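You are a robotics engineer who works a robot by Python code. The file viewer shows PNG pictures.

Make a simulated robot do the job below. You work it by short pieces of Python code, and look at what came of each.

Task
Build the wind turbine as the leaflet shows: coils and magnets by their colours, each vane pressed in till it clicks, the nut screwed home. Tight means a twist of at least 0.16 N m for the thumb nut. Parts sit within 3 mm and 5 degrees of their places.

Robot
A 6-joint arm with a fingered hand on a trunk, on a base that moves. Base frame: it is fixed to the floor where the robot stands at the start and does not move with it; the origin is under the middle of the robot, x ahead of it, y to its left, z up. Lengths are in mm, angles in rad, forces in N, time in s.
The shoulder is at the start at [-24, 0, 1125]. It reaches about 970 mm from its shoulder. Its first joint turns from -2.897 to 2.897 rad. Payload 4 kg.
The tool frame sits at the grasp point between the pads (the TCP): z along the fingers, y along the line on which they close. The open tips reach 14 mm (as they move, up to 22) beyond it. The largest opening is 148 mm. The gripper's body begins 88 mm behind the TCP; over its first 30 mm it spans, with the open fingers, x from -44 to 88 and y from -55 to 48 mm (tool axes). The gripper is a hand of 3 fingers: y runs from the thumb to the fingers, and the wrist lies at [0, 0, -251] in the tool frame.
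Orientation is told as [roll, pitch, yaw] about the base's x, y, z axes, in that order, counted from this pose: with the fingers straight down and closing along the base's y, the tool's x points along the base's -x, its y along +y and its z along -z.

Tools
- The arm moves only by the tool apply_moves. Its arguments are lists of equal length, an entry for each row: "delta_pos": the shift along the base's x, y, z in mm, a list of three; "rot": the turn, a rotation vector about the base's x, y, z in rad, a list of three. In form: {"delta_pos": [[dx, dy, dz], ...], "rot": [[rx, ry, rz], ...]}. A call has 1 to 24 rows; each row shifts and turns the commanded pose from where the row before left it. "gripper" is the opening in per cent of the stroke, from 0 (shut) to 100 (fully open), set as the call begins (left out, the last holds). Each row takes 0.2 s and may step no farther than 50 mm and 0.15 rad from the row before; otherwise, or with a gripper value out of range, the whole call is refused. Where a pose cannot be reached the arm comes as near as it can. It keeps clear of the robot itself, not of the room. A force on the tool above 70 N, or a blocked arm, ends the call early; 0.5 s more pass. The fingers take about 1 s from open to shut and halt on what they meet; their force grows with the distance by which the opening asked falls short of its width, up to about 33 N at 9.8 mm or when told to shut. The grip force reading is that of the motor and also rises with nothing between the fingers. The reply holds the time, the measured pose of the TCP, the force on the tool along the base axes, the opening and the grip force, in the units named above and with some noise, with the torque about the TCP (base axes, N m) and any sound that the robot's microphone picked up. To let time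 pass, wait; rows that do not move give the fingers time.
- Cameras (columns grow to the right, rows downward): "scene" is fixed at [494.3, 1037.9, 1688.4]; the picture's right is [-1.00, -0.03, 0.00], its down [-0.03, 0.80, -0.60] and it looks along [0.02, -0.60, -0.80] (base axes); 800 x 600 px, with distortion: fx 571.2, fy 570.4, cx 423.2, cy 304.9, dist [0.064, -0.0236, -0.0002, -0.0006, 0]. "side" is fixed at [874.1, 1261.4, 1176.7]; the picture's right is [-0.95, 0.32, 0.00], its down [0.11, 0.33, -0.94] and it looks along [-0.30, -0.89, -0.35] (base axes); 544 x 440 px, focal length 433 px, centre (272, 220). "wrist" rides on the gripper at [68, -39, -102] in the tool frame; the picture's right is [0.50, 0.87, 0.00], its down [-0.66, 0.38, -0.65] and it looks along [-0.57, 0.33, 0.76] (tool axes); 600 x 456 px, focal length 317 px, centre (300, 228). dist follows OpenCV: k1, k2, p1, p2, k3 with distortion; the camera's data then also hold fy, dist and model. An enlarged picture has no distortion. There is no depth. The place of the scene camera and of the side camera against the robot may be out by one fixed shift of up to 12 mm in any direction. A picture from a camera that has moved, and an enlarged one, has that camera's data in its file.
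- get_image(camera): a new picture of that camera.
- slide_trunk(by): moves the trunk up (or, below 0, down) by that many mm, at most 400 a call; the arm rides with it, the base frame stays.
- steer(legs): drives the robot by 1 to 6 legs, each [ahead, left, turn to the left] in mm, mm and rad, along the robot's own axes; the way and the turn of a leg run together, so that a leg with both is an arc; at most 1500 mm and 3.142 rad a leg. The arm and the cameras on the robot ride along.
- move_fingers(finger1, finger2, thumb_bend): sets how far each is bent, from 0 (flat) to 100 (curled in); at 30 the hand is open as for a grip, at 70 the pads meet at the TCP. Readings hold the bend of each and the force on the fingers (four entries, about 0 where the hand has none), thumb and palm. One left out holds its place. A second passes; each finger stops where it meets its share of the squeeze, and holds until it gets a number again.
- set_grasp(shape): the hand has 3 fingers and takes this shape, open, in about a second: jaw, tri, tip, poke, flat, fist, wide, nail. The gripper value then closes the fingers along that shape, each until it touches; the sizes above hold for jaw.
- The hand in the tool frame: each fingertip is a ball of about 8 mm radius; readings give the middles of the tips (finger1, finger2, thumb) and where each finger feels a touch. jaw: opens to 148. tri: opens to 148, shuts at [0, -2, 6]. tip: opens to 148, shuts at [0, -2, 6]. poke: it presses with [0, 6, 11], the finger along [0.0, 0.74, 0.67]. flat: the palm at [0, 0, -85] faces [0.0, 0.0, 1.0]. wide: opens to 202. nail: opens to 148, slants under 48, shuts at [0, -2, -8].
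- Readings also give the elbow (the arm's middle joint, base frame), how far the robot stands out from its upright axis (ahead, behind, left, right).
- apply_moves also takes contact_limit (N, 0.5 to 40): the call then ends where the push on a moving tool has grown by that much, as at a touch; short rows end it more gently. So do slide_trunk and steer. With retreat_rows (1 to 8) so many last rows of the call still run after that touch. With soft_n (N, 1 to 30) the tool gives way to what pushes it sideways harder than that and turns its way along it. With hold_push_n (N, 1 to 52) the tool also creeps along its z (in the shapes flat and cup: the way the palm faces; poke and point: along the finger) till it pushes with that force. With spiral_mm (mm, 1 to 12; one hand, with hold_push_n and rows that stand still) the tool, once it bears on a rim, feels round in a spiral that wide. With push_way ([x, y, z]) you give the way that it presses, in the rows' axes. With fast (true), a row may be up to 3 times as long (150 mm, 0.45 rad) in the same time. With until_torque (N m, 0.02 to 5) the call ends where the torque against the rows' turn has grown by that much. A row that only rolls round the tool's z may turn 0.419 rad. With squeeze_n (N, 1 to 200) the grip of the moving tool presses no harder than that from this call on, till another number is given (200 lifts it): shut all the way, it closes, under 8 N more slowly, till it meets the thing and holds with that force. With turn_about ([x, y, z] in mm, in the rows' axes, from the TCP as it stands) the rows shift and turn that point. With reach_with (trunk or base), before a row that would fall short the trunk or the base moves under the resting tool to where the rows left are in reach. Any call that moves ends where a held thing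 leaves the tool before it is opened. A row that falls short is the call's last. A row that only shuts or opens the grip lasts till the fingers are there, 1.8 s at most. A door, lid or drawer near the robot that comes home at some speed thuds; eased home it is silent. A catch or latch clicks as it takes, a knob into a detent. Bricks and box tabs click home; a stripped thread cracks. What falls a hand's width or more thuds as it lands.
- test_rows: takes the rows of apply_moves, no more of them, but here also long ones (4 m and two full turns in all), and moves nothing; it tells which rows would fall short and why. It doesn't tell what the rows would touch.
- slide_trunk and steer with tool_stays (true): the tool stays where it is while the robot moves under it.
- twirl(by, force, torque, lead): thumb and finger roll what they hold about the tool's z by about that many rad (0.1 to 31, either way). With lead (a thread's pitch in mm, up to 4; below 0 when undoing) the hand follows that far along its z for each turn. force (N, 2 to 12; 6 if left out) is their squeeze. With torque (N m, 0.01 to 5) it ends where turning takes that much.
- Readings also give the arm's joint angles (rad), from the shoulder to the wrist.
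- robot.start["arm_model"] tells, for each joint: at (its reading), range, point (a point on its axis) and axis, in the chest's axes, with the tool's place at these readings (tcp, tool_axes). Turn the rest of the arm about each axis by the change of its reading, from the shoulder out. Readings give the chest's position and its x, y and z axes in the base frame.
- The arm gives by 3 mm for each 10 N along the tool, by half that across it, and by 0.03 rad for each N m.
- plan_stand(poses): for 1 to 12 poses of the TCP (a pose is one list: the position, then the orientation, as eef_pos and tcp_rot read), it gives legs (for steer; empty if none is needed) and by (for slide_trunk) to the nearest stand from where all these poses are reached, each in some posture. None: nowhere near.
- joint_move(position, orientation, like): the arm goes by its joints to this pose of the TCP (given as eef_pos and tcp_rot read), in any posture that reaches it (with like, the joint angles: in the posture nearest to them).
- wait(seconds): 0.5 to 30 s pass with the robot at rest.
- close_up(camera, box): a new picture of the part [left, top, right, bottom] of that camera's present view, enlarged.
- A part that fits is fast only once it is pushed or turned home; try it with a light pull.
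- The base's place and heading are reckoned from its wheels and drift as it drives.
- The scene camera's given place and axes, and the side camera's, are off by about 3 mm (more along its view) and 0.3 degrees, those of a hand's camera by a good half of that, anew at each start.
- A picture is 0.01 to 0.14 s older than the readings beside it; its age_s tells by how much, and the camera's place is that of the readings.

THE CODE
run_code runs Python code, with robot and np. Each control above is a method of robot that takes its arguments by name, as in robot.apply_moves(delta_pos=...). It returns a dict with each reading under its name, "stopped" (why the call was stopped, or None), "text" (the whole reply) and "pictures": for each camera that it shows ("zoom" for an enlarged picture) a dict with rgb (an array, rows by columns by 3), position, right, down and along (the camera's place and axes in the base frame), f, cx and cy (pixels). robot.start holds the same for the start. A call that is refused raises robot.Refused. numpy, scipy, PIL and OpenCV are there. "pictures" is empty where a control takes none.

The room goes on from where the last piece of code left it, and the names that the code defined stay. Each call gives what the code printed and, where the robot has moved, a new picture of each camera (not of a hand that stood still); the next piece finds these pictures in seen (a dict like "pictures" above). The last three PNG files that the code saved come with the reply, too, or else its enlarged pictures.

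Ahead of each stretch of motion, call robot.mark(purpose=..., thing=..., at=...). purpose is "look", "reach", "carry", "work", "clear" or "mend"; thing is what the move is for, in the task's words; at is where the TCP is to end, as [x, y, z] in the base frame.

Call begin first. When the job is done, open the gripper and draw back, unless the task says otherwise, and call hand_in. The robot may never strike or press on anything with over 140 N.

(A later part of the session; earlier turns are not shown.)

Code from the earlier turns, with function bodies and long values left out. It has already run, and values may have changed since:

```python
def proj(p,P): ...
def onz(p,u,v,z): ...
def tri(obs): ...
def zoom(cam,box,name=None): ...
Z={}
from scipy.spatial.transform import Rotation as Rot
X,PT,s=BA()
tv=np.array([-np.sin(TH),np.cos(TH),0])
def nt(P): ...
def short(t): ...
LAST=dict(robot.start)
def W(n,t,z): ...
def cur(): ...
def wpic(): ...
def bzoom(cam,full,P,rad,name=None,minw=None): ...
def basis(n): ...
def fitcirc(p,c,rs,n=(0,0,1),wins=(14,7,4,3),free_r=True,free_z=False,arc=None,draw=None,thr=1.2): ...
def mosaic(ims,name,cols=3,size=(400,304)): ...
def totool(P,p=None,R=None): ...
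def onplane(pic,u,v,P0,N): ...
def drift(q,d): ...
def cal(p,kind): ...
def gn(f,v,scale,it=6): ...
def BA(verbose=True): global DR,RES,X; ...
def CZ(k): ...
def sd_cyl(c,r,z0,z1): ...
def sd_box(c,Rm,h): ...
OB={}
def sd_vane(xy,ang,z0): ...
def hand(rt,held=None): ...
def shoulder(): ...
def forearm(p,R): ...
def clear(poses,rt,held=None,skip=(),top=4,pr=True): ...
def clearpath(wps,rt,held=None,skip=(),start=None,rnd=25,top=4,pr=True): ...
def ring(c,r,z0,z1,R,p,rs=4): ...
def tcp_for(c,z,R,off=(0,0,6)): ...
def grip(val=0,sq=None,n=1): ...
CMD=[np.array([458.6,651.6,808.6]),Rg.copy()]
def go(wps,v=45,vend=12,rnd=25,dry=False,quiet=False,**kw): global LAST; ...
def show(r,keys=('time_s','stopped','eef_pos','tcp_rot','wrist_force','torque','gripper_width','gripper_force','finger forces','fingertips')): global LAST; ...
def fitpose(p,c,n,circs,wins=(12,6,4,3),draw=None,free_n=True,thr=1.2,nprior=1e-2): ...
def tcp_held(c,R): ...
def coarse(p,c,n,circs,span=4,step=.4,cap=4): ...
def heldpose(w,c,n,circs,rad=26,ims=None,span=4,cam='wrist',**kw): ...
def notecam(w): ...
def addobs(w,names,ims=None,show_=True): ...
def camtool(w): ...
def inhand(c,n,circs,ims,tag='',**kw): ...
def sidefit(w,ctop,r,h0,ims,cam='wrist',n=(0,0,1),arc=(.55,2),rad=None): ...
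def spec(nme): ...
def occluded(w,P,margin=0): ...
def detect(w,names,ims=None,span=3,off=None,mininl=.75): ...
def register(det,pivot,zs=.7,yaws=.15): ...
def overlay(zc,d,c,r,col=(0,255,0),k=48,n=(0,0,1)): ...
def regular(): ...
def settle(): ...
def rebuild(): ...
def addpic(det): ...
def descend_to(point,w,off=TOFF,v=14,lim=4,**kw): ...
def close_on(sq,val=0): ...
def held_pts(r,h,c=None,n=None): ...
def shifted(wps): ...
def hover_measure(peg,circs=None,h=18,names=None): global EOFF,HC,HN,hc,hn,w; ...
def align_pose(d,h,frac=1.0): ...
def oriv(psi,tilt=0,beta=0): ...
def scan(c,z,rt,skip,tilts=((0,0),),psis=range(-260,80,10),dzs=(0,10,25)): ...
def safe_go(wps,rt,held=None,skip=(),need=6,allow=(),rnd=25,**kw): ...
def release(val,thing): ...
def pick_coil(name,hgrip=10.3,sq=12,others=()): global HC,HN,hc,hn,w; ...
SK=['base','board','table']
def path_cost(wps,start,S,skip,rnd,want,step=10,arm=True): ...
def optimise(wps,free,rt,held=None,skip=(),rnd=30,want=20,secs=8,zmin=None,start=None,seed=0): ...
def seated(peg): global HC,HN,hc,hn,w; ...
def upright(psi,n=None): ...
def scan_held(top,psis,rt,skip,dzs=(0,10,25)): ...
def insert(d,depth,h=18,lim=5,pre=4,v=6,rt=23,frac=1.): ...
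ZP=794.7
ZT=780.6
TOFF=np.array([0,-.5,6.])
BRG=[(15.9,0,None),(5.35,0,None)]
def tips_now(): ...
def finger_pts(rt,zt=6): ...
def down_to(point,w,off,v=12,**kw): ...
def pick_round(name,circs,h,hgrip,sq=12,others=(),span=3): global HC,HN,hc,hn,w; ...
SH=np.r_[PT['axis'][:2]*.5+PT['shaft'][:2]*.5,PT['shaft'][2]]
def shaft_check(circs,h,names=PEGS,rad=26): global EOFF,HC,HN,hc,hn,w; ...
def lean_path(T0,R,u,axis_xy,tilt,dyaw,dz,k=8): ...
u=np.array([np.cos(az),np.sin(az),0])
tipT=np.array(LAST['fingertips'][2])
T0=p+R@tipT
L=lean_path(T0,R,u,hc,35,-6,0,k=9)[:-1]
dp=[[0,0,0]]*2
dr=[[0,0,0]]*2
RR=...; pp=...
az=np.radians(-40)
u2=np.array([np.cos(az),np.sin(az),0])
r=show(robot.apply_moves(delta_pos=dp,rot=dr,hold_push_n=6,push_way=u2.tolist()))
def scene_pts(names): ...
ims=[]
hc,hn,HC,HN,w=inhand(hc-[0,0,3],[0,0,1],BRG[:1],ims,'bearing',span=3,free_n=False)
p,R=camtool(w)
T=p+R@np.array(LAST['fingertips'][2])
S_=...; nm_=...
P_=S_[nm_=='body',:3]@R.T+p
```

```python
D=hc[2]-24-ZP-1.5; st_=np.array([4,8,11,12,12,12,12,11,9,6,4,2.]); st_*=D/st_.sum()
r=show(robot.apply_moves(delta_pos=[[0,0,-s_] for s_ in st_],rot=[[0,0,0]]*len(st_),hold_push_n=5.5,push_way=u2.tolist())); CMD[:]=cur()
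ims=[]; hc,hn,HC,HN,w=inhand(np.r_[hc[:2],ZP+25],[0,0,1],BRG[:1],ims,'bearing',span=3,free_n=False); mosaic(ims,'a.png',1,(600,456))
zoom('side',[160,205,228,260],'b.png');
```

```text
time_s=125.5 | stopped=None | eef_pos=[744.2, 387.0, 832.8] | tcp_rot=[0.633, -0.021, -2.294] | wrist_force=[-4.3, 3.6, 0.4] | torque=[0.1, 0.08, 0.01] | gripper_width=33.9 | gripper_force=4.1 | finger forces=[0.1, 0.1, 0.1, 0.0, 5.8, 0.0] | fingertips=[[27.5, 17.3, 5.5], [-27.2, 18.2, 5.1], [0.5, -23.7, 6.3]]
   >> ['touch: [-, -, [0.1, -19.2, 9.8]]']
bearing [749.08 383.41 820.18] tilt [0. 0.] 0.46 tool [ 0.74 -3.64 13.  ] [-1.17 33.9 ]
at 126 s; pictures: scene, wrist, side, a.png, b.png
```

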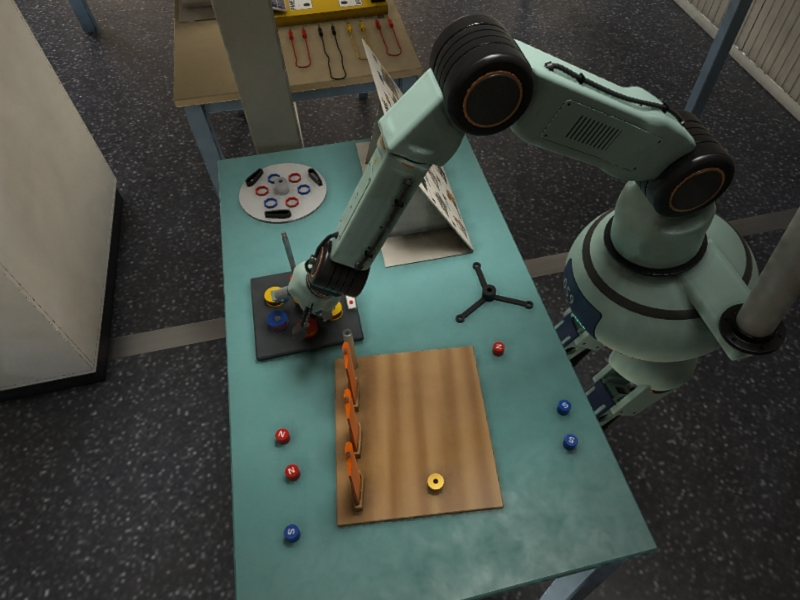

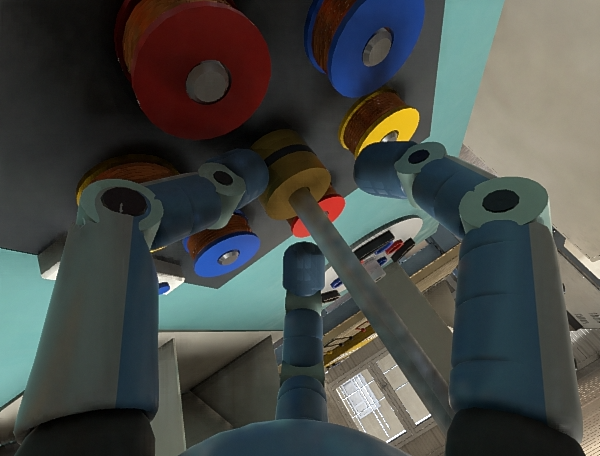

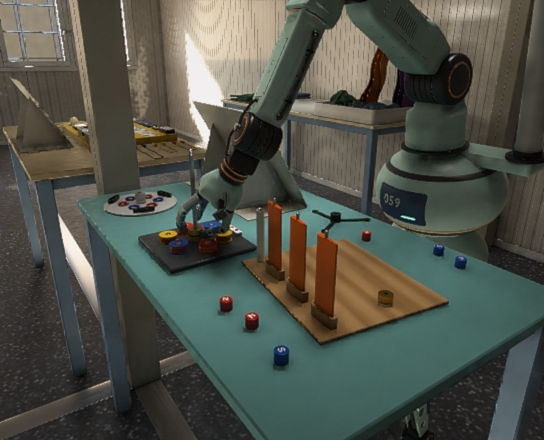

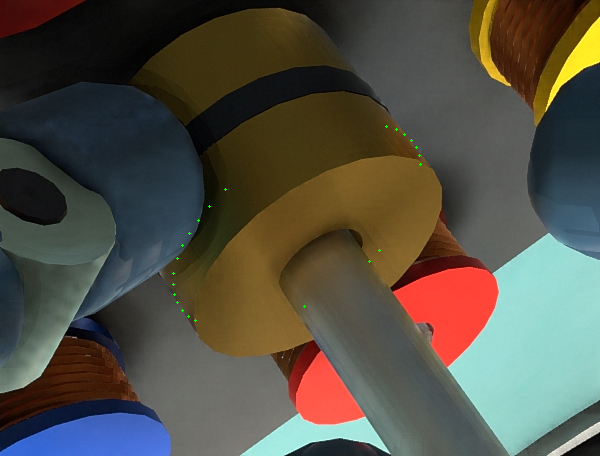

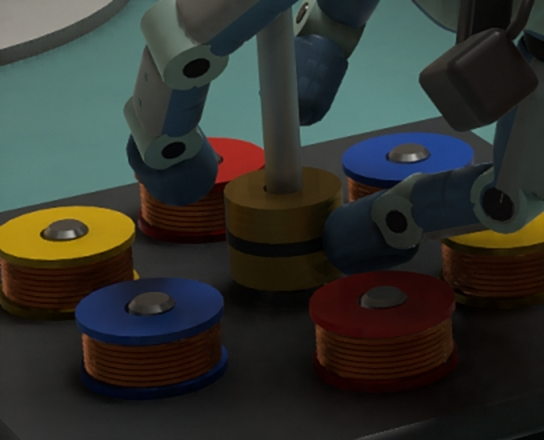

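```python
release(32,'bearing')
ims=[]; w=settle(); wc=cal(w,'wrist')
z=bzoom('wrist',w,np.r_[PT['axis'][:2],ZP+20],26); zc=cal(z,'wrist'); best=None
for dz in (22,24,26,28):
    d_=z['rgb'].copy(); c_=coarse(zc,np.r_[PT['axis'][:2],ZP+dz],[0,0,1],BRG[:1],3); c_,n_,inl=fitpose(zc,c_,[0,0,1],BRG[:1],wins=(6,4,3),thr=.6,free_n=False,draw=d_); print(dz,c_,inl); ims.append(d_)
mosaic(ims,'a.png',2)
zoom('side',[160,205,228,260],'b.png');
OB['brg']=sd_cyl(PT['axis'],16,ZP,ZP+24); OB['shaft']=sd_cyl(PT['axis'],5,790,1002.5)
OB['disc']=sd_cyl(PT['hub'],99,ZT,ZT+7); OB['hub']=sd_cyl(PT['hub'],14,ZT,ZT+37)
p,R=camtool(w); Q=oriv(-98); SHIFT=170
end=tcp_for(PT['hub'],870,Q)+SHIFT*tv
wps=[(p-R[:,2]*35,R),(p-R[:,2]*70+[0,0,10],R),(W(730,130,915),oriv(-125,10,-40)),(W(770,40,895),oriv(-105)),(end,Q)]
wps=optimise(wps,[1,2,3],31,None,SK+['brg'],zmin=850,secs=10,rnd=25)
clearpath(wps,31,skip=SK,start=(p,R),rnd=25,top=6); go(wps,dry=True)
```

```text
time_s=126.4 | stopped=None | wrist_force=[0.2, -0.2, -0.9] | gripper_width=48.4 | finger forces=[0.0, 0.0, 0.0, 0.1, 0.1, 0.0]
   >> ['mean force: [-1.32, 1.01, -0.13]']
22 [748.54 382.19 817.75] 0.97
24 [748.54 382.2  817.75] 0.97
26 [748.54 382.19 817.75] 0.97
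28 [751.87 379.7  822.33] 0.46
opt 292 3541 -> 480 [[811, 190, 860, -132], [793, 215, 896, -129], [725, 148, 934, -123], [790, 47, 905, -105], [836, -11, 876, -98]]
clear [('brg', (-0.2, 'th', [822, 173, 831])), ('yel2', (1.7, 'th', [822, 173, 831])), ('red2', (6.4, 'th', [822, 173, 831])), ('shaft', (10.8, 'th', [822, 173, 831])), ('pFL', (11.7, 'th', [822, 173, 831])), ('pL', (17.4, 'th', [822, 173, 831]))] reach 481 687
13 rows: every row is in reach
at 126 s; pictures: scene, wrist, side, a.png, b.png
```

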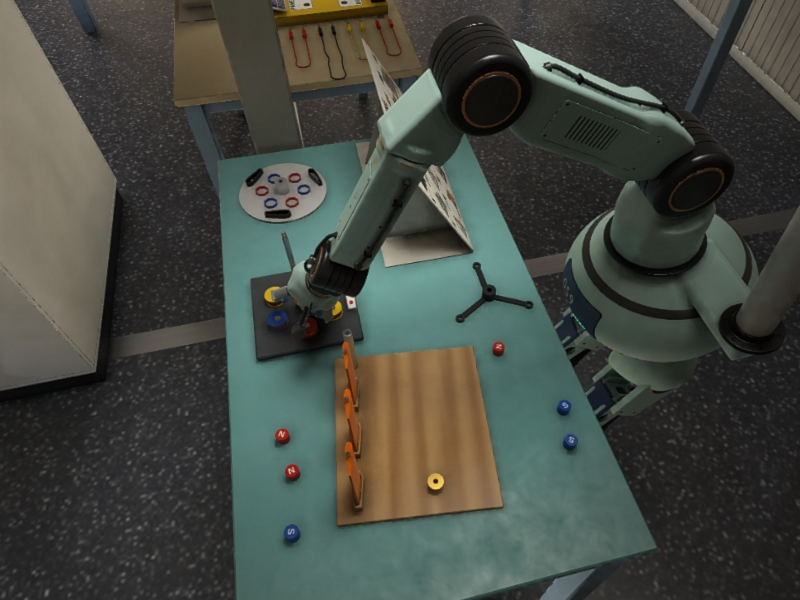

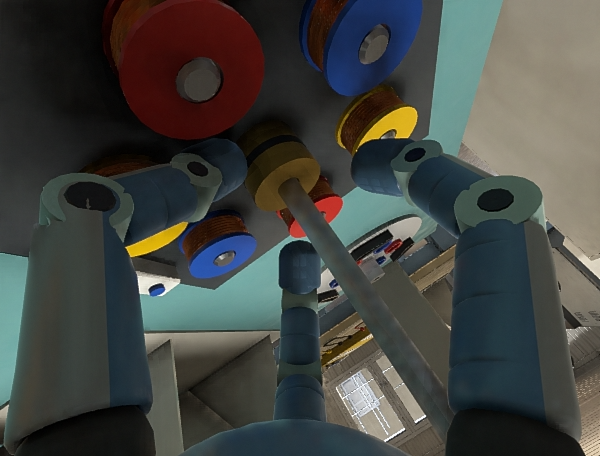

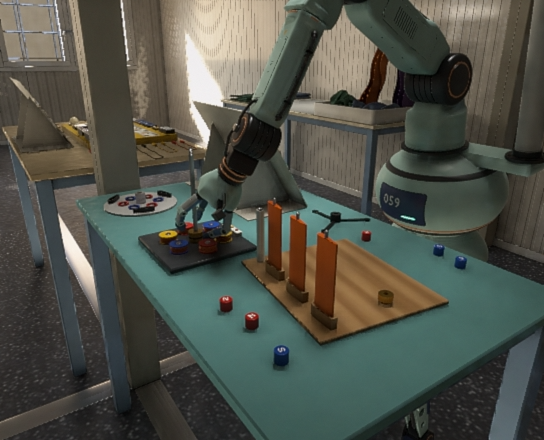

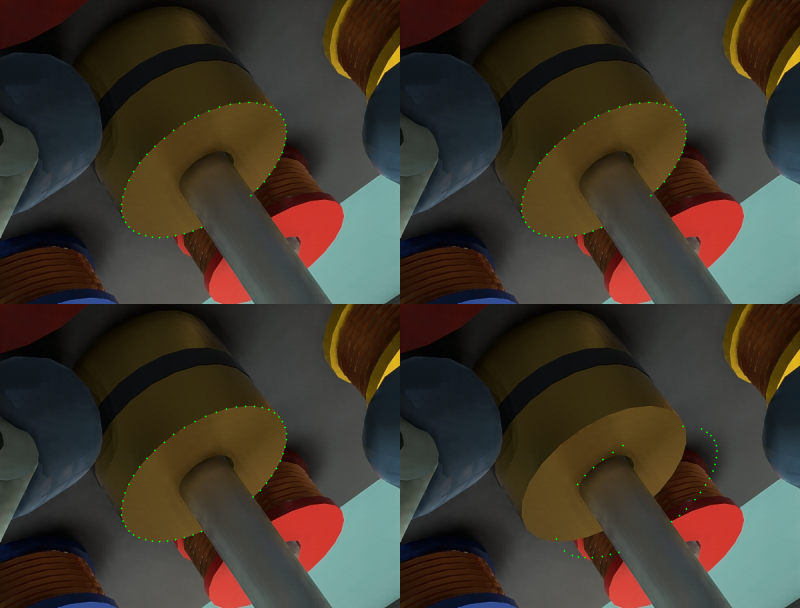

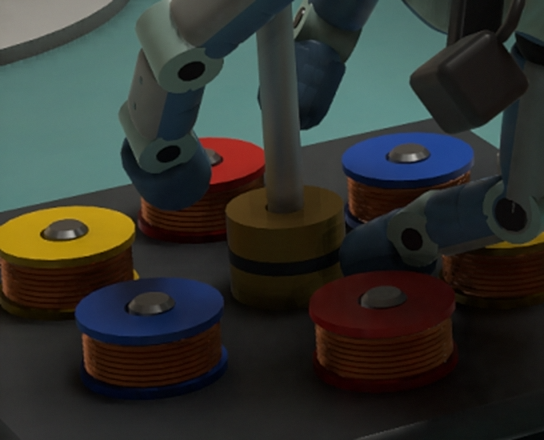

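```python
robot.mark(purpose='reach',thing='rotor disc',at=tcp_for(PT['hub'],806,Q).tolist())
# clearance while the robot rides sideways
cp=list(LAST['chest position']); L0=LAST
for s_ in (0,60,120,170):
    LAST=dict(L0); LAST['chest position']=(np.array(cp)-s_*tv).tolist(); clear([(end-s_*tv,Q)]+([(end-s_*tv-[0,0,65],Q)] if s_==170 else []),31,skip=SK+['hub','disc'],top=2)
LAST=L0
r=safe_go(wps,31,skip=SK,allow=['brg','yel2','red2'],vend=10,rnd=25,v=40,gripper=28)
print(r['robot x, y, heading'])
hd=r['robot x, y, heading'][2]; dv=-SHIFT*tv; leg=[float(dv@[np.cos(hd),np.sin(hd),0]),float(dv@[-np.sin(hd),np.cos(hd),0]),0]; print(leg)
r=show(robot.steer(legs=[leg])); print(r['robot x, y, heading'],nt(np.array(r['chest position']))); CMD[:]=cur()
```

```text
clear [('shaft', (71.0, 'cam', [836, -11, 876])), ('leaf', (97.9, 'arm', [836, -11, 876]))] reach 687 687
clear [('leaf', (97.9, 'arm', [836, -71, 876])), ('leafback', (119.8, 'arm', [836, -71, 876]))] reach 687 687
clear [('leaf', (97.9, 'arm', [836, -131, 876])), ('leafback', (119.8, 'arm', [836, -131, 876]))] reach 687 687
clear [('leaf', (55.9, 'arm', [836, -181, 811])), ('leafback', (76.3, 'arm', [836, -181, 811]))] reach 687 690
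clear [('brg', (-0.2, 'th', [822, 173, 831])), ('yel2', (1.7, 'th', [822, 173, 831])), ('red2', (6.4, 'th', [822, 173, 831])), ('shaft', (10.8, 'th', [822, 173, 831])), ('pFL', (11.7, 'th', [822, 173, 831])), ('pL', (17.4, 'th', [822, 173, 831]))] reach 481 687
time_s=129.6 | stopped=None | eef_pos=[807.8, 212.2, 877.4] | tcp_rot=[0.001, 0.001, -1.706] | wrist_force=[-0.1, 0.3, -0.7] | torque=[0.01, -0.01, -0.01] | gripper_width=41.6 | gripper_force=0.1 | finger forces=[0.0, 0.0, 0.1, 0.0, 0.0, 0.1] | fingertips=[[25.1, 13.1, 6.0], [-24.9, 14.0, 6.6], [-0.1, -27.9, 6.0]]
   err [ 1.29 -1.69  0.04] [ 0.05 -0.06  0.25]
[160.1, 355.9, 0.279]
[-1.8855945040434605, -169.98954242354532, 0]
time_s=131.8 | stopped=None | eef_pos=[852.9, 52.9, 876.7] | tcp_rot=[0.006, -0.001, -1.704] | wrist_force=[-0.9, 0.4, 0.5] | torque=[0.03, 0.03, -0.01] | gripper_width=41.6 | gripper_force=0.2 | finger forces=[0.0, 0.0, 0.0, 0.1, 0.0, 0.0] | fingertips=[[25.1, 13.1, 6.0], [-24.9, 14.0, 6.6], [-0.1, -27.9, 6.0]]
[203.2, 194.7, 0.279] [ 192.67  131.07 1129.  ]
at 132 s; pictures: scene, wrist, side
```

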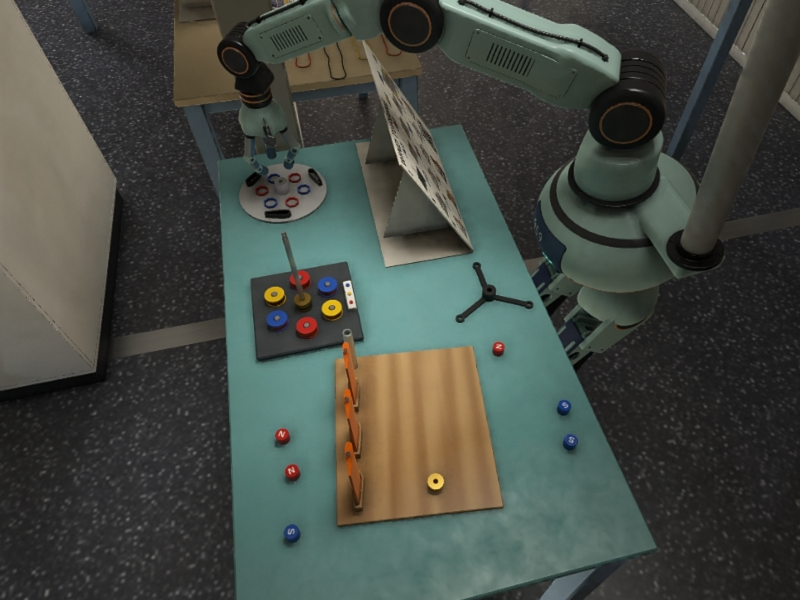

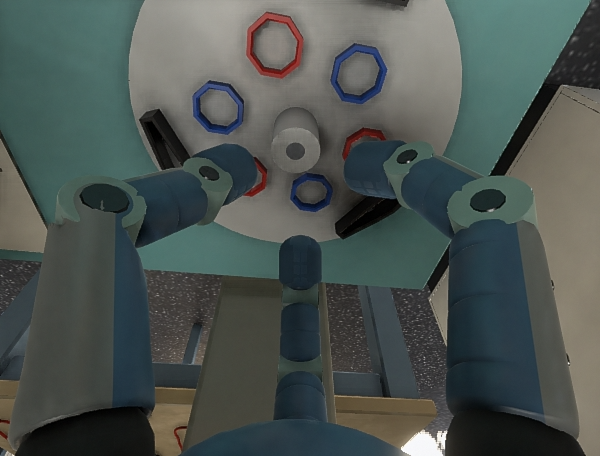

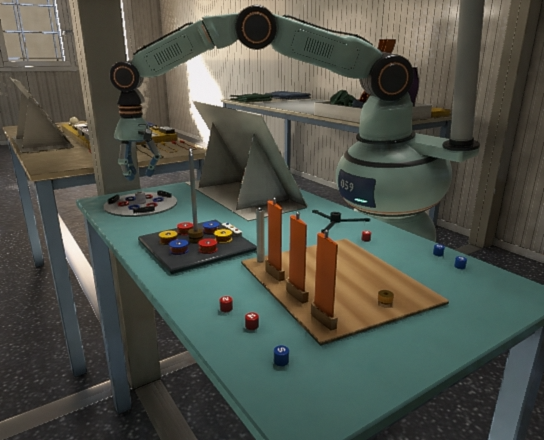

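```python
w=settle(); notecam(w); wc=cal(w,'wrist'); ims=[]
P=onz(wc,295,151,PT['hub'][2]); z=bzoom('wrist',w,P,22); zc=cal(z,'wrist'); d_=z['rgb'].copy()
c_=coarse(zc,P,[0,0,1],[(13.9,0,None),(5.3,0,None)],2); c_,rs,inl=fitcirc(zc,c_,[13.9,5.3],wins=(6,4,3),thr=.6,draw=d_); print(c_,c_-PT['hub'],rs,inl); ims.append(d_)
HUBC=c_
# disc top rim: height and radius on the hub's axis
d2=w['rgb'].copy()
cr,rr,inl=fitcirc(wc,np.r_[c_[:2],ZT+6],[99.],wins=(6,3,2),thr=.6,draw=d2); print('rim',cr,rr,inl); ims.append(d2)
print(sidefit(w,c_,13.9,30,ims,rad=30))
mosaic(ims,'a.png',3,(600,456))
Z['w_ring']=zoom('wrist',[170,0,430,198],'b.png'); Z['w_sock']=zoom('wrist',[300,160,430,259],'c.png')
```

```text
[852.41  47.18 817.61] [-1.43  0.31  0.  ] [np.float64(13.764433447990243), np.float64(5.301828892183579)] 0.975
rim [852.59  46.55 786.6 ] [np.float64(99.45126844174185)] 0.575
[(np.float64(27.4), np.float64(1.3)), (np.float64(29.3), np.float64(2.4))]
at 132 s; pictures: a.png, b.png, c.png
```

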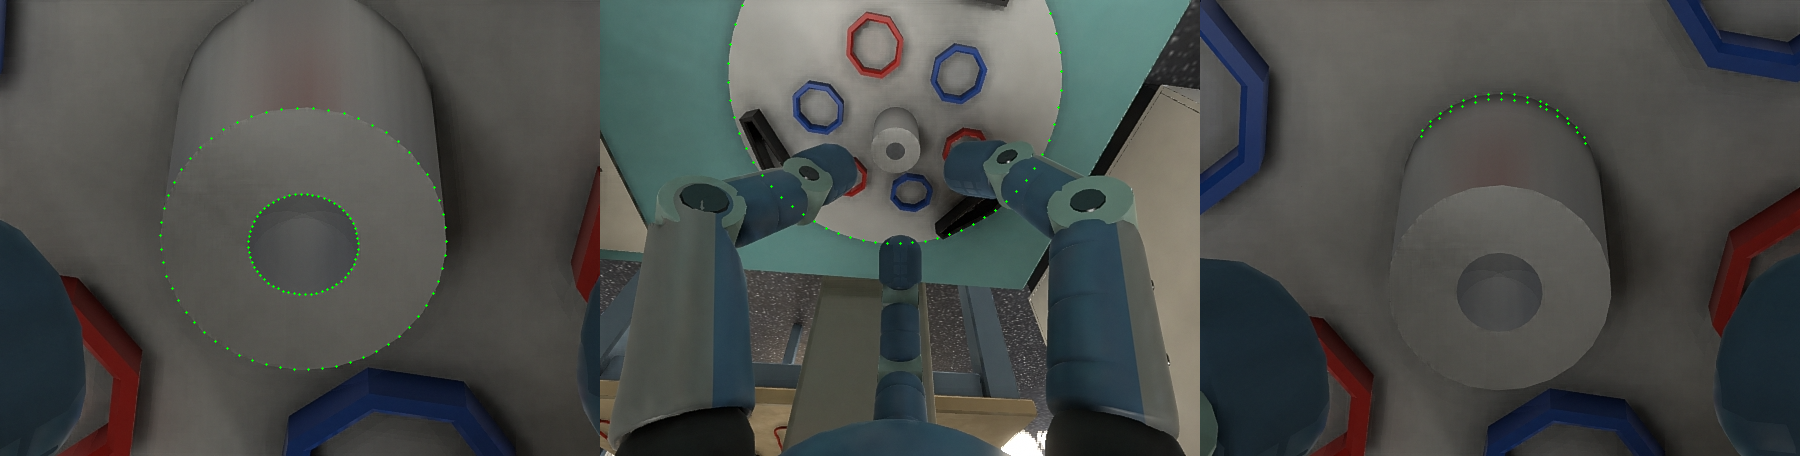

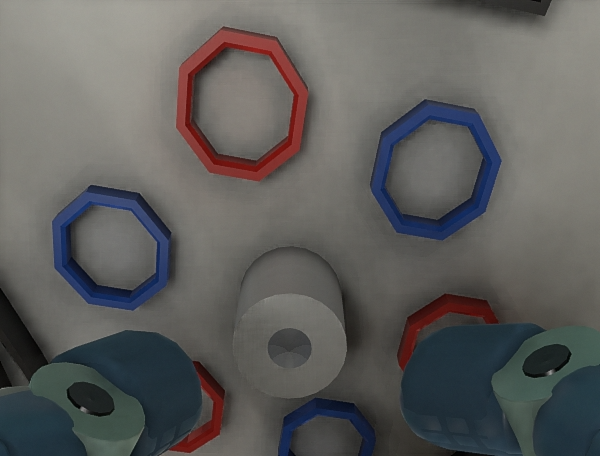

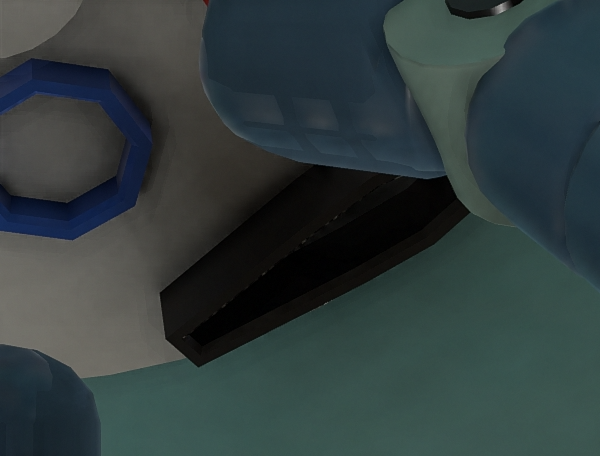

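```python
HUB=[(13.8,0,None),(5.3,0,None)]
hc=HUBC.copy()
r=descend_to(hc-[0,0,12],w,off=TOFF,v=20); assert not r['stopped']
r=close_on(18); ims=[]
hc,hn,HC,HN,w=inhand(hc,[0,0,1],HUB,ims,'gripped',span=3,rad=20)
robot.mark(purpose='carry',thing='rotor disc',at=(PT['axis']+[0,0,35]).tolist())
r=go([(CMD[0]+[0,0,25],CMD[1])],v=12,vend=8)
p,R=camtool(wpic()); hc,hn,HC,HN,w=inhand(p+R@HC,R@HN,HUB,ims,'lifted',span=3,rad=20)
mosaic(ims,'a.png',2,(600,456))
```

```text
time_s=133.3 | stopped=None | eef_pos=[854.7, 47.4, 812.4] | tcp_rot=[0.003, 0.001, -1.706] | wrist_force=[0.0, 0.1, -0.9] | torque=[0.02, 0.02, 0.01] | gripper_width=41.6 | gripper_force=0.1 | finger forces=[0.1, 0.1, 0.0, 0.0, 0.0, 0.1] | fingertips=[[25.1, 13.1, 6.0], [-24.9, 14.0, 6.6], [-0.1, -27.9, 6.0]]
   err [ 2.18 -0.6   0.86] [ 0.14  0.16 -0.11]
time_s=134.6 | stopped=None | eef_pos=[854.5, 47.0, 812.1] | tcp_rot=[0.003, 0.001, -1.706] | wrist_force=[-1.1, -0.9, 0.3] | torque=[0.04, 0.02, 0.02] | gripper_width=23.4 | gripper_force=12.3 | finger forces=[9.4, 10.8, 0.0, 0.0, 10.5, 0.0] | fingertips=[[15.7, 10.7, 5.1], [-16.6, 8.7, 5.7], [0.1, -18.4, 5.9]]
   >> ['mean force: [0.1, -0.38, 0.25]', 'touch: [[11.7, 6.4, 5.5], [-10.5, 6.3, 6.3], [0.3, -14.5, 5.7]]']
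gripped [852.81  46.53 818.2 ] tilt [-0.05  0.02] 0.95 tool [ 0.56 -0.64 -4.64] [0.02 0.13]
time_s=135.6 | stopped=None | eef_pos=[853.7, 48.5, 836.3] | tcp_rot=[0.004, 0.0, -1.704] | wrist_force=[-1.6, 0.6, -2.6] | torque=[-0.01, -0.01, 0.02] | gripper_width=23.2 | gripper_force=17.4 | finger forces=[15.6, 16.1, 0.1, 0.0, 15.8, 0.0] | fingertips=[[16.1, 8.9, 4.9], [-15.2, 10.2, 5.6], [0.3, -19.0, 5.2]]
   >> ['touch: [[12.3, 7.0, 5.0], [-11.3, 6.6, 6.0], [-0.4, -14.3, 5.1]]']
   err [ 1.18  0.5  -0.24] [ 0.07  0.11 -0.  ]
lifted [853.33  47.96 841.77] tilt [-0.34 -0.06] 0.99 tool [ 0.77 -0.47 -4.64] [-0.03 -0.03]
at 136 s; pictures: scene, wrist, side, a.png
```

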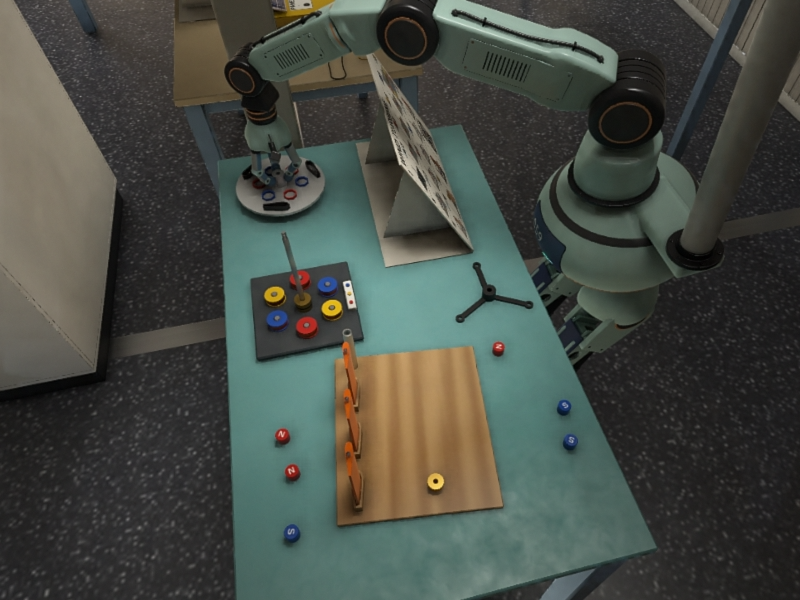

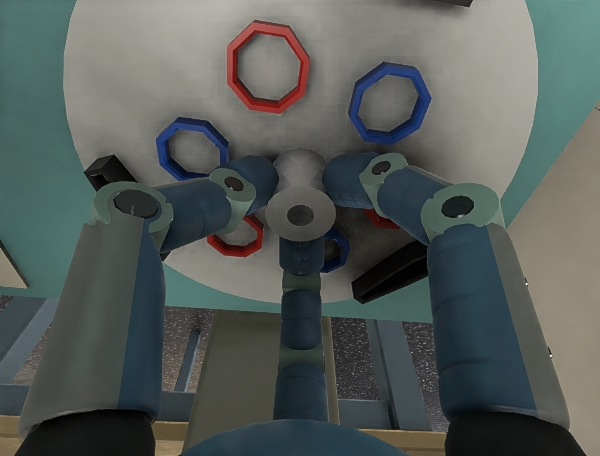

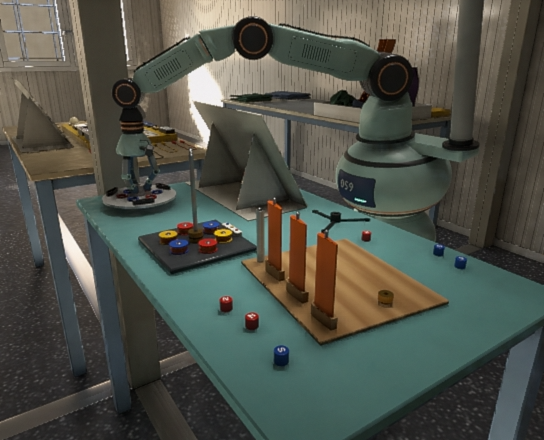

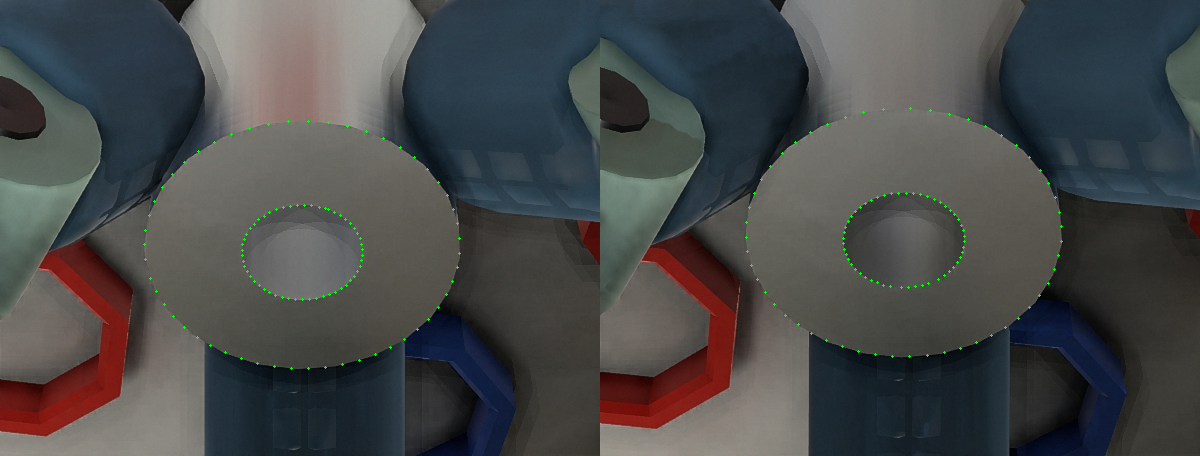

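```python
DH=36.5
def disc_pts():
    a,b,n=basis(HN); out=[]
    for r_,k in ((96,48),(75,24),(50,16),(25,8)):
        for t in np.linspace(0,2*np.pi,k,endpoint=False): out.append([*(HC-n*(DH-3.5)+r_*(np.cos(t)*a+np.sin(t)*b)),3.5])
    return out
p,R=camtool(wpic()); Q=upright(-130)
DRIFT=np.array([-1.8,1.0,0])
hov=tcp_held(np.r_[SH[:2],1002+8+DH]+DRIFT,Q)
wps=[(W(832,-150,930),R),(W(826,-20,1052),upright(-112)),(hov+[0,0,12]-tv*25,Q),(hov,Q)]
r=safe_go(wps,19,held=disc_pts(),skip=SK+['hub','disc'],v=34,vend=4,rnd=35)
ims=[]; w=settle(); p,R=camtool(w); hc,hn,HC,HN,w=inhand(p+R@HC,R@HN,HUB,ims,'held',span=2.5,rad=20)
Z['s_d1']=zoom('scene',[215,160,355,270],'a.png'); Z['d_d1']=zoom('side',[135,105,245,185],'b.png')
```

```text
clear [('shaft', (14.5, 'held', [822, 157, 1047])), ('post', (58.8, 'held', [836, -181, 837])), ('leaf', (73.2, 'arm', [836, -181, 837])), ('leafback', (94.5, 'arm', [836, -181, 837])), ('tube', (125.8, 'held', [822, 171, 1042])), ('v1', (130.0, 'held', [822, 171, 1042]))] reach 624 688
time_s=139.2 | stopped=None | eef_pos=[746.8, 382.3, 1041.8] | tcp_rot=[0.002, 0.002, -2.267] | wrist_force=[0.3, -0.1, -3.9] | torque=[0.0, 0.01, 0.02] | gripper_width=23.5 | gripper_force=18.1 | finger forces=[16.5, 18.1, 0.1, 0.1, 16.0, 0.0] | fingertips=[[15.7, 10.6, 4.6], [-15.2, 10.2, 5.6], [0.3, -17.5, 5.6]]
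   >> ['touch: [[11.9, 8.1, 5.3], [-11.0, 7.0, 6.0], [0.3, -12.5, 5.2]]']
   err [ 0.55 -0.61  0.54] [ 0.02 -0.2   0.11]
held [ 747.39  381.86 1046.14] tilt [ 0.15 -0.61] 0.98 tool [ 0.8   0.17 -4.62] [-0.29  0.66]
at 139 s; pictures: scene, wrist, side, a.png, b.png
```

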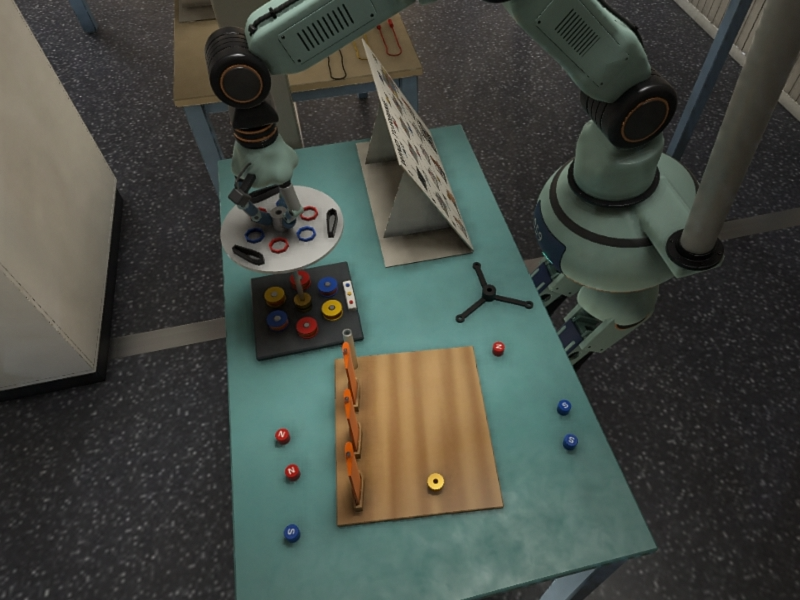

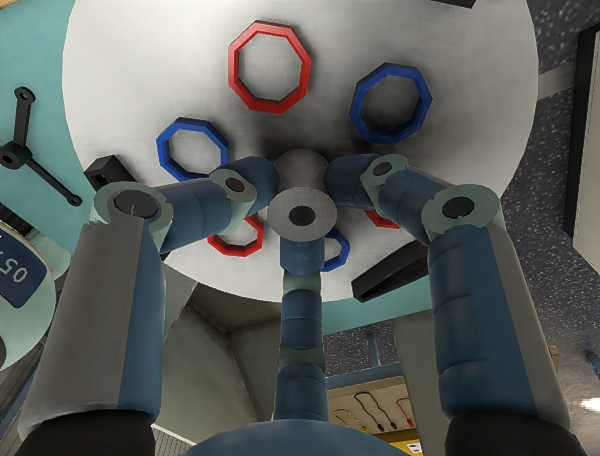

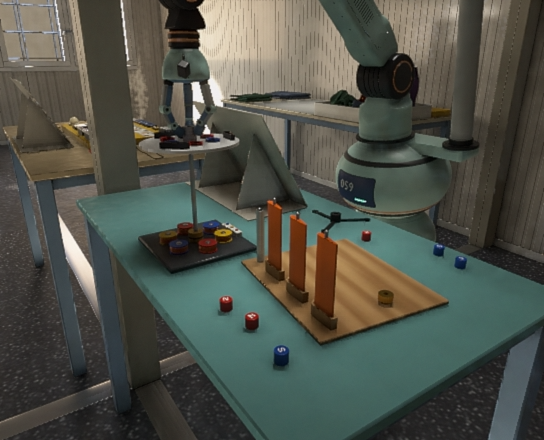

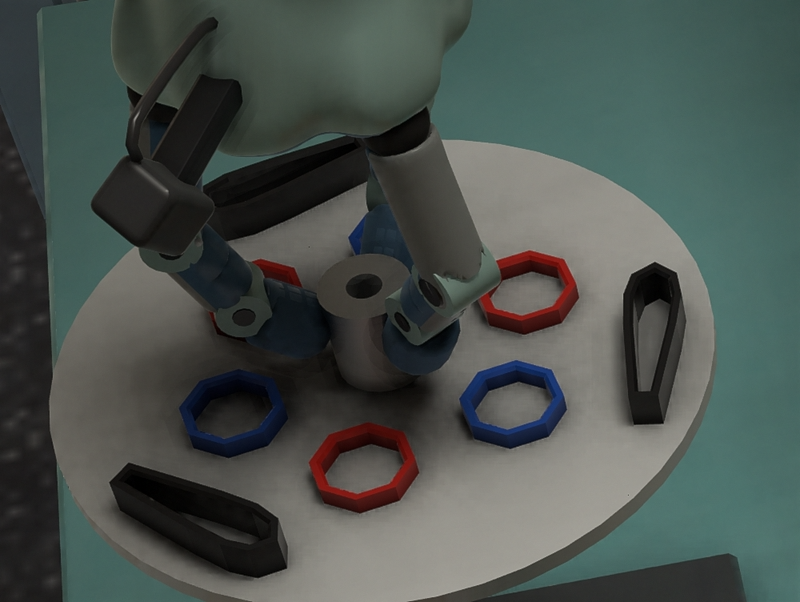

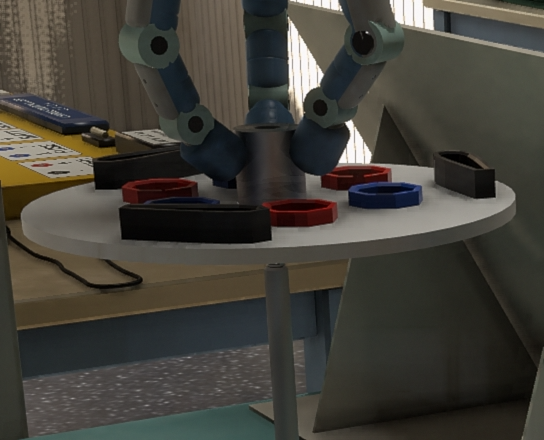

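```python
def fixed_pt(P,rs,ims,cams=('scene','side'),n=(0,0,1),span=3):
    obs=[]
    for cam in cams:
        f_=robot.get_image(camera=cam)['pictures'][cam]; z=bzoom(cam,f_,P,10); zc=cal(z,cam); d_=z['rgb'].copy()
        c_=coarse(zc,P,n,[(r_,0,None) for r_ in rs],span=span,step=.3); c_,rr,inl=fitcirc(zc,c_,rs,n=n,wins=(3,2.5),thr=.6,free_r=False,draw=d_)
        uv=proj(zc,c_)[0]; obs.append((zc,*uv)); x0,y0=int(uv[0])-80,int(uv[1])-60; ims.append(d_[max(y0,0):y0+120,max(x0,0):x0+160]); print('  ',cam,c_,round(inl,2))
    return tri(obs) if len(obs)>1 else (c_,obs)
ims=[]
Ph,e=fixed_pt(hc-DRIFT,[13.8,5.3],ims); print('hub top',Ph,e)
# shaft tip by the same two cameras, from the start pictures
obs=[]
zc=cal(Z['s_disc'],'scene'); d_=Z['s_disc']['rgb'].copy(); c_,rr,inl=fitcirc(zc,onz(zc,378,493,1001.5),[2.95],wins=(3,2),draw=d_,free_r=False); obs.append((zc,*proj(zc,c_)[0])); ims.append(d_[440:560,300:460])
obs.append((cal(Z['d_base'],'side'),257.3,26.3)); print('tip',tri(obs),'model',PT['shaft'],PT['axis'])
zc=cal(Z['d_d1'],'side'); g_=Z['d_d1']['rgb'].astype(float).mean(2)
for row in (275,300,330): print(row,np.round(g_[row,262:296]).astype(int), proj(zc,[np.r_[SH[:2],z_] for z_ in (985,975,965)]).round(1).tolist())
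det=detect(w,['sp','sp1'],ims,off=DRIFT)
mosaic(ims,'a.png',3,(480,360))
```

```text
scene [ 748.29  380.59 1046.14] 0.91
   side [ 749.97  385.92 1046.14] 0.73
hub top [ 748.96  379.23 1045.02] [0.22, 0.22]
tip (array([ 749.28,  381.66, 1001.08]), [0.54, 0.54]) model [ 749.69  381.49 1001.33] [749.07 382.38 814.11]
275 [67 67 61 56 53 50 49 47 48 48 47 47 48 48 51 50 50 50 50 49 50 49 48 47 46 46 57 68 66 66 65 65 65 65] [[274.7, 274.6], [276.3, 298.2], [277.8, 321.6]]
300 [40 40 39 44 59 56 55 52 52 51 51 51 53 52 52 53 53 53 52 53 52 51 50 49 49 49 47 49 46 43 43 44 45 43] [[274.7, 274.6], [276.3, 298.2], [277.8, 321.6]]
330 [53 52 53 53 53 53 61 61 56 56 53 52 51 50 50 48 49 49 49 51 49 50 50 50 51 51 50 52 55 55 50 49 50 51] [[274.7, 274.6], [276.3, 298.2], [277.8, 321.6]]
   sp1 d [-3.64  0.18  0.  ] [17.54  5.77] 0.23 REJECTED
at 139 s; pictures: a.png
```

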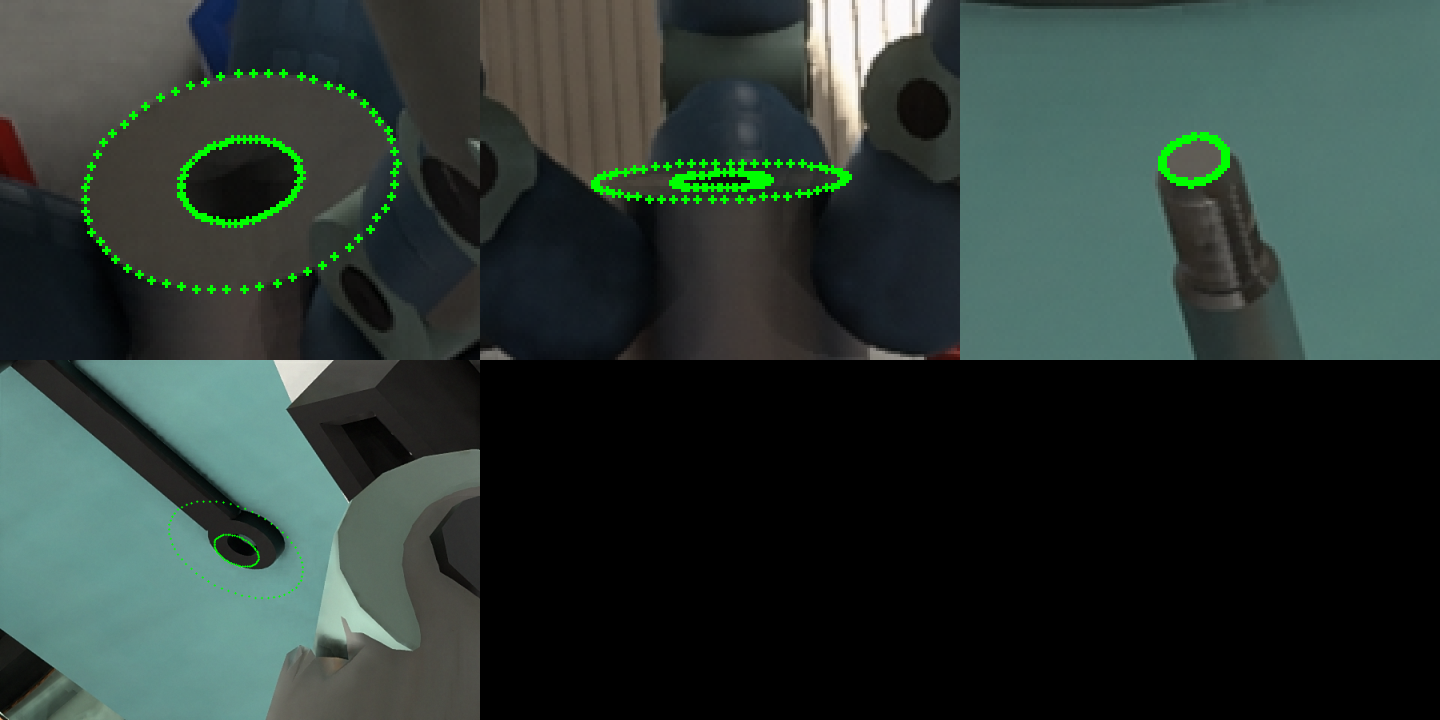

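```python
EOFF=camtool(w)[0]-CMD[0]
d=np.array([0.3,1.9,-(1045.0-DH-1001.2)]); q,Q=align_pose(d,DH)
L=q[2]+EOFF[2]-(1002-77); print(L)
r=go([(q+[0,0,3],Q),(q-[0,0,L],Q)],v=5,vend=4,rnd=0,contact_limit=6)
```

```text
109.2248886973091
time_s=144.5 | stopped=None | eef_pos=[746.8, 384.7, 924.0] | tcp_rot=[0.007, -0.005, -2.266] | wrist_force=[1.7, 0.0, -1.8] | torque=[0.01, -0.03, 0.0] | gripper_width=22.8 | gripper_force=17.9 | finger forces=[17.4, 17.2, 0.0, 0.0, 14.7, 0.0] | fingertips=[[16.1, 11.2, 4.5], [-15.2, 10.2, 5.6], [0.3, -17.5, 5.6]]
   >> ['touch: [[12.2, 9.1, 5.7], [-10.3, 7.4, 5.6], [-0.8, -12.2, 4.6]]']
   err [ 0.34 -0.45 -0.75] [ 0.14 -0.02  0.17]
at 144 s; pictures: scene, wrist, side
```

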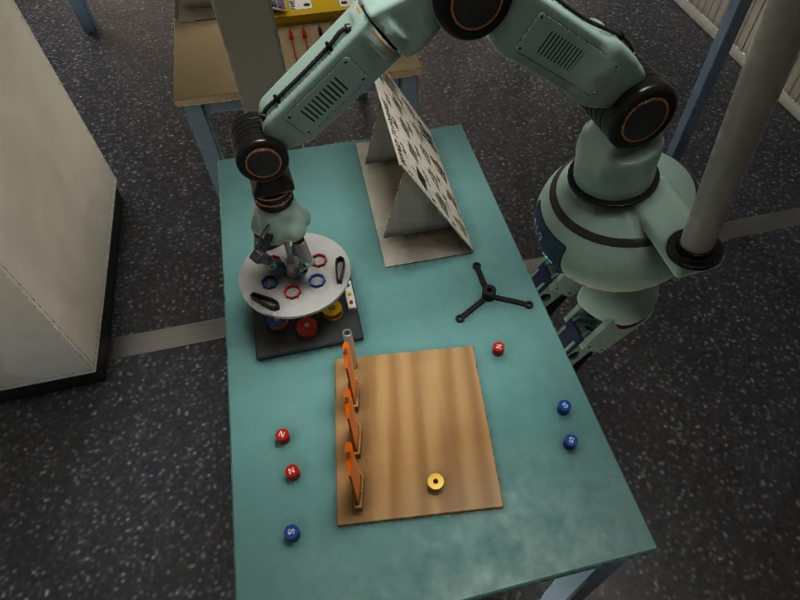

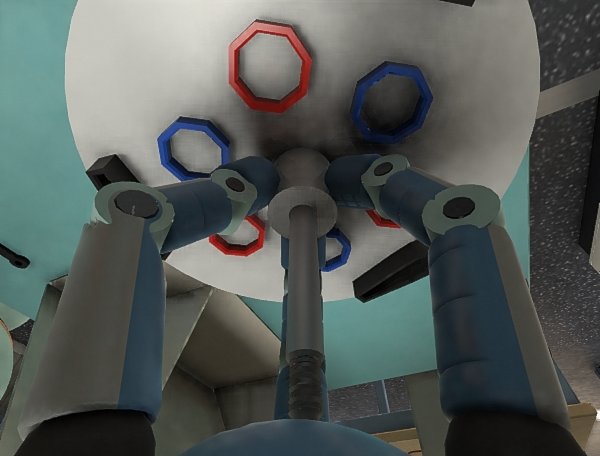

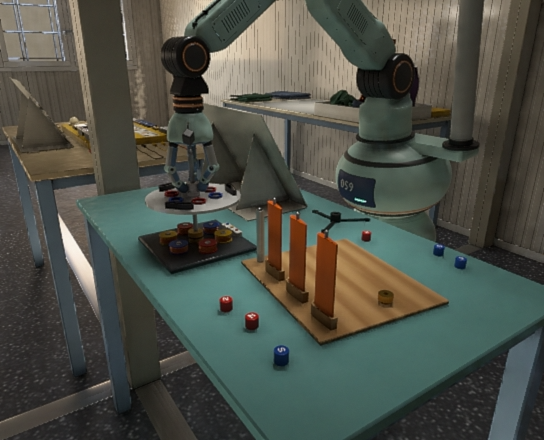

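```python
ims=[]; w=settle(); p,R=camtool(w); hc,hn,HC,HN,w=inhand(p+R@HC,R@HN,HUB[:1],ims,'held',span=2.5,rad=20)
tipT=np.array(LAST['fingertips'][2]); T0=p+R@tipT; u=np.r_[R[:2,1],0]; u/=np.linalg.norm(u); print(np.degrees(np.arctan2(u[1],u[0])),'thumb below top',hc[2]-T0[2], 'lateral',np.cross(u,hc-T0)[2])
OB['shaft']=sd_cyl(hc,5,790,1002.5); del OB['disc'],OB['hub']
L=lean_path(T0,R,u,hc,36,0,74); clearpath(L,(30,30,20),start=(p,R),rnd=0,top=4)
assert go([(q_-(p-CMD[0]),Q_) for q_,Q_ in L],dry=True,rnd=0)
r=show(robot.apply_moves(delta_pos=[[0,0,0]]*4,rot=[[0,0,0]]*4,hold_push_n=10,push_way=u.tolist()))
r=show(robot.move_fingers(finger1=58.5,finger2=58.5))
if r['finger forces'][4]>0.8:
    p,R=cur(); tipT=np.array(r['fingertips'][2]); T0=p+R@tipT
    L=lean_path(T0,R,u,hc,36,0,0,k=9)[:-1]
    dp=[[0,0,0]]; dr=[[0,0,0]]; pp,RR=p,R
    for q_,Q_ in L: dp.append((q_-pp).tolist()); dr.append(Rot.from_matrix(Q_@RR.T).as_rotvec().tolist()); pp,RR=q_,Q_
    r=show(robot.apply_moves(delta_pos=dp,rot=dr,hold_push_n=6.5,push_way=u.tolist()))
CMD[:]=cur()
zoom('side',[140,160,250,240],'b.png');
```

```text
held [748.47 385.27 928.4 ] tilt [-0.33  0.2 ] 0.98 tool [ 1.03  0.21 -4.24] [-0.33  0.09]
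-39.72171612960556 thumb below top 9.974912084446032 lateral 0.7637654756834227
clear [('shaft', (5.9, 'th', [819, 178, 933])), ('brg', (16.1, 'th', [819, 178, 859])), ('yel2', (28.1, 'th', [819, 178, 859])), ('red2', (29.3, 'th', [819, 178, 859]))] reach 540 604
10 rows: every row is in reach
time_s=145.8 | stopped=None | eef_pos=[747.7, 383.3, 924.5] | tcp_rot=[0.003, -0.005, -2.266] | wrist_force=[-4.6, 7.2, -2.2] | torque=[0.04, 0.07, 0.04] | gripper_width=22.8 | gripper_force=18.0 | finger forces=[15.4, 15.1, 0.0, 0.0, 18.9, 0.1] | fingertips=[[16.6, 8.8, 5.0], [-14.6, 8.8, 4.7], [-0.1, -20.3, 6.6]]
   >> ['mean force: [-3.47, 4.96, -2.66]', 'touch: [[12.7, 7.0, 4.5], [-10.1, 5.7, 4.8], [-0.1, -14.9, 6.2]]']
time_s=146.8 | stopped=None | eef_pos=[750.2, 379.7, 924.7] | tcp_rot=[0.006, -0.006, -2.267] | wrist_force=[-0.4, -0.7, -0.5] | torque=[0.01, 0.02, 0.0] | gripper_width=28.6 | gripper_force=0.0 | finger forces=[0.0, 0.0, 0.0, 0.0, 0.1, 0.0] | fingertips=[[25.9, 16.1, 5.4], [-26.3, 14.9, 5.8], [-0.1, -19.0, 5.9]]
   >> ['mean force: [-1.47, 2.27, -1.09]']
at 147 s; pictures: scene, wrist, side, b.png
```

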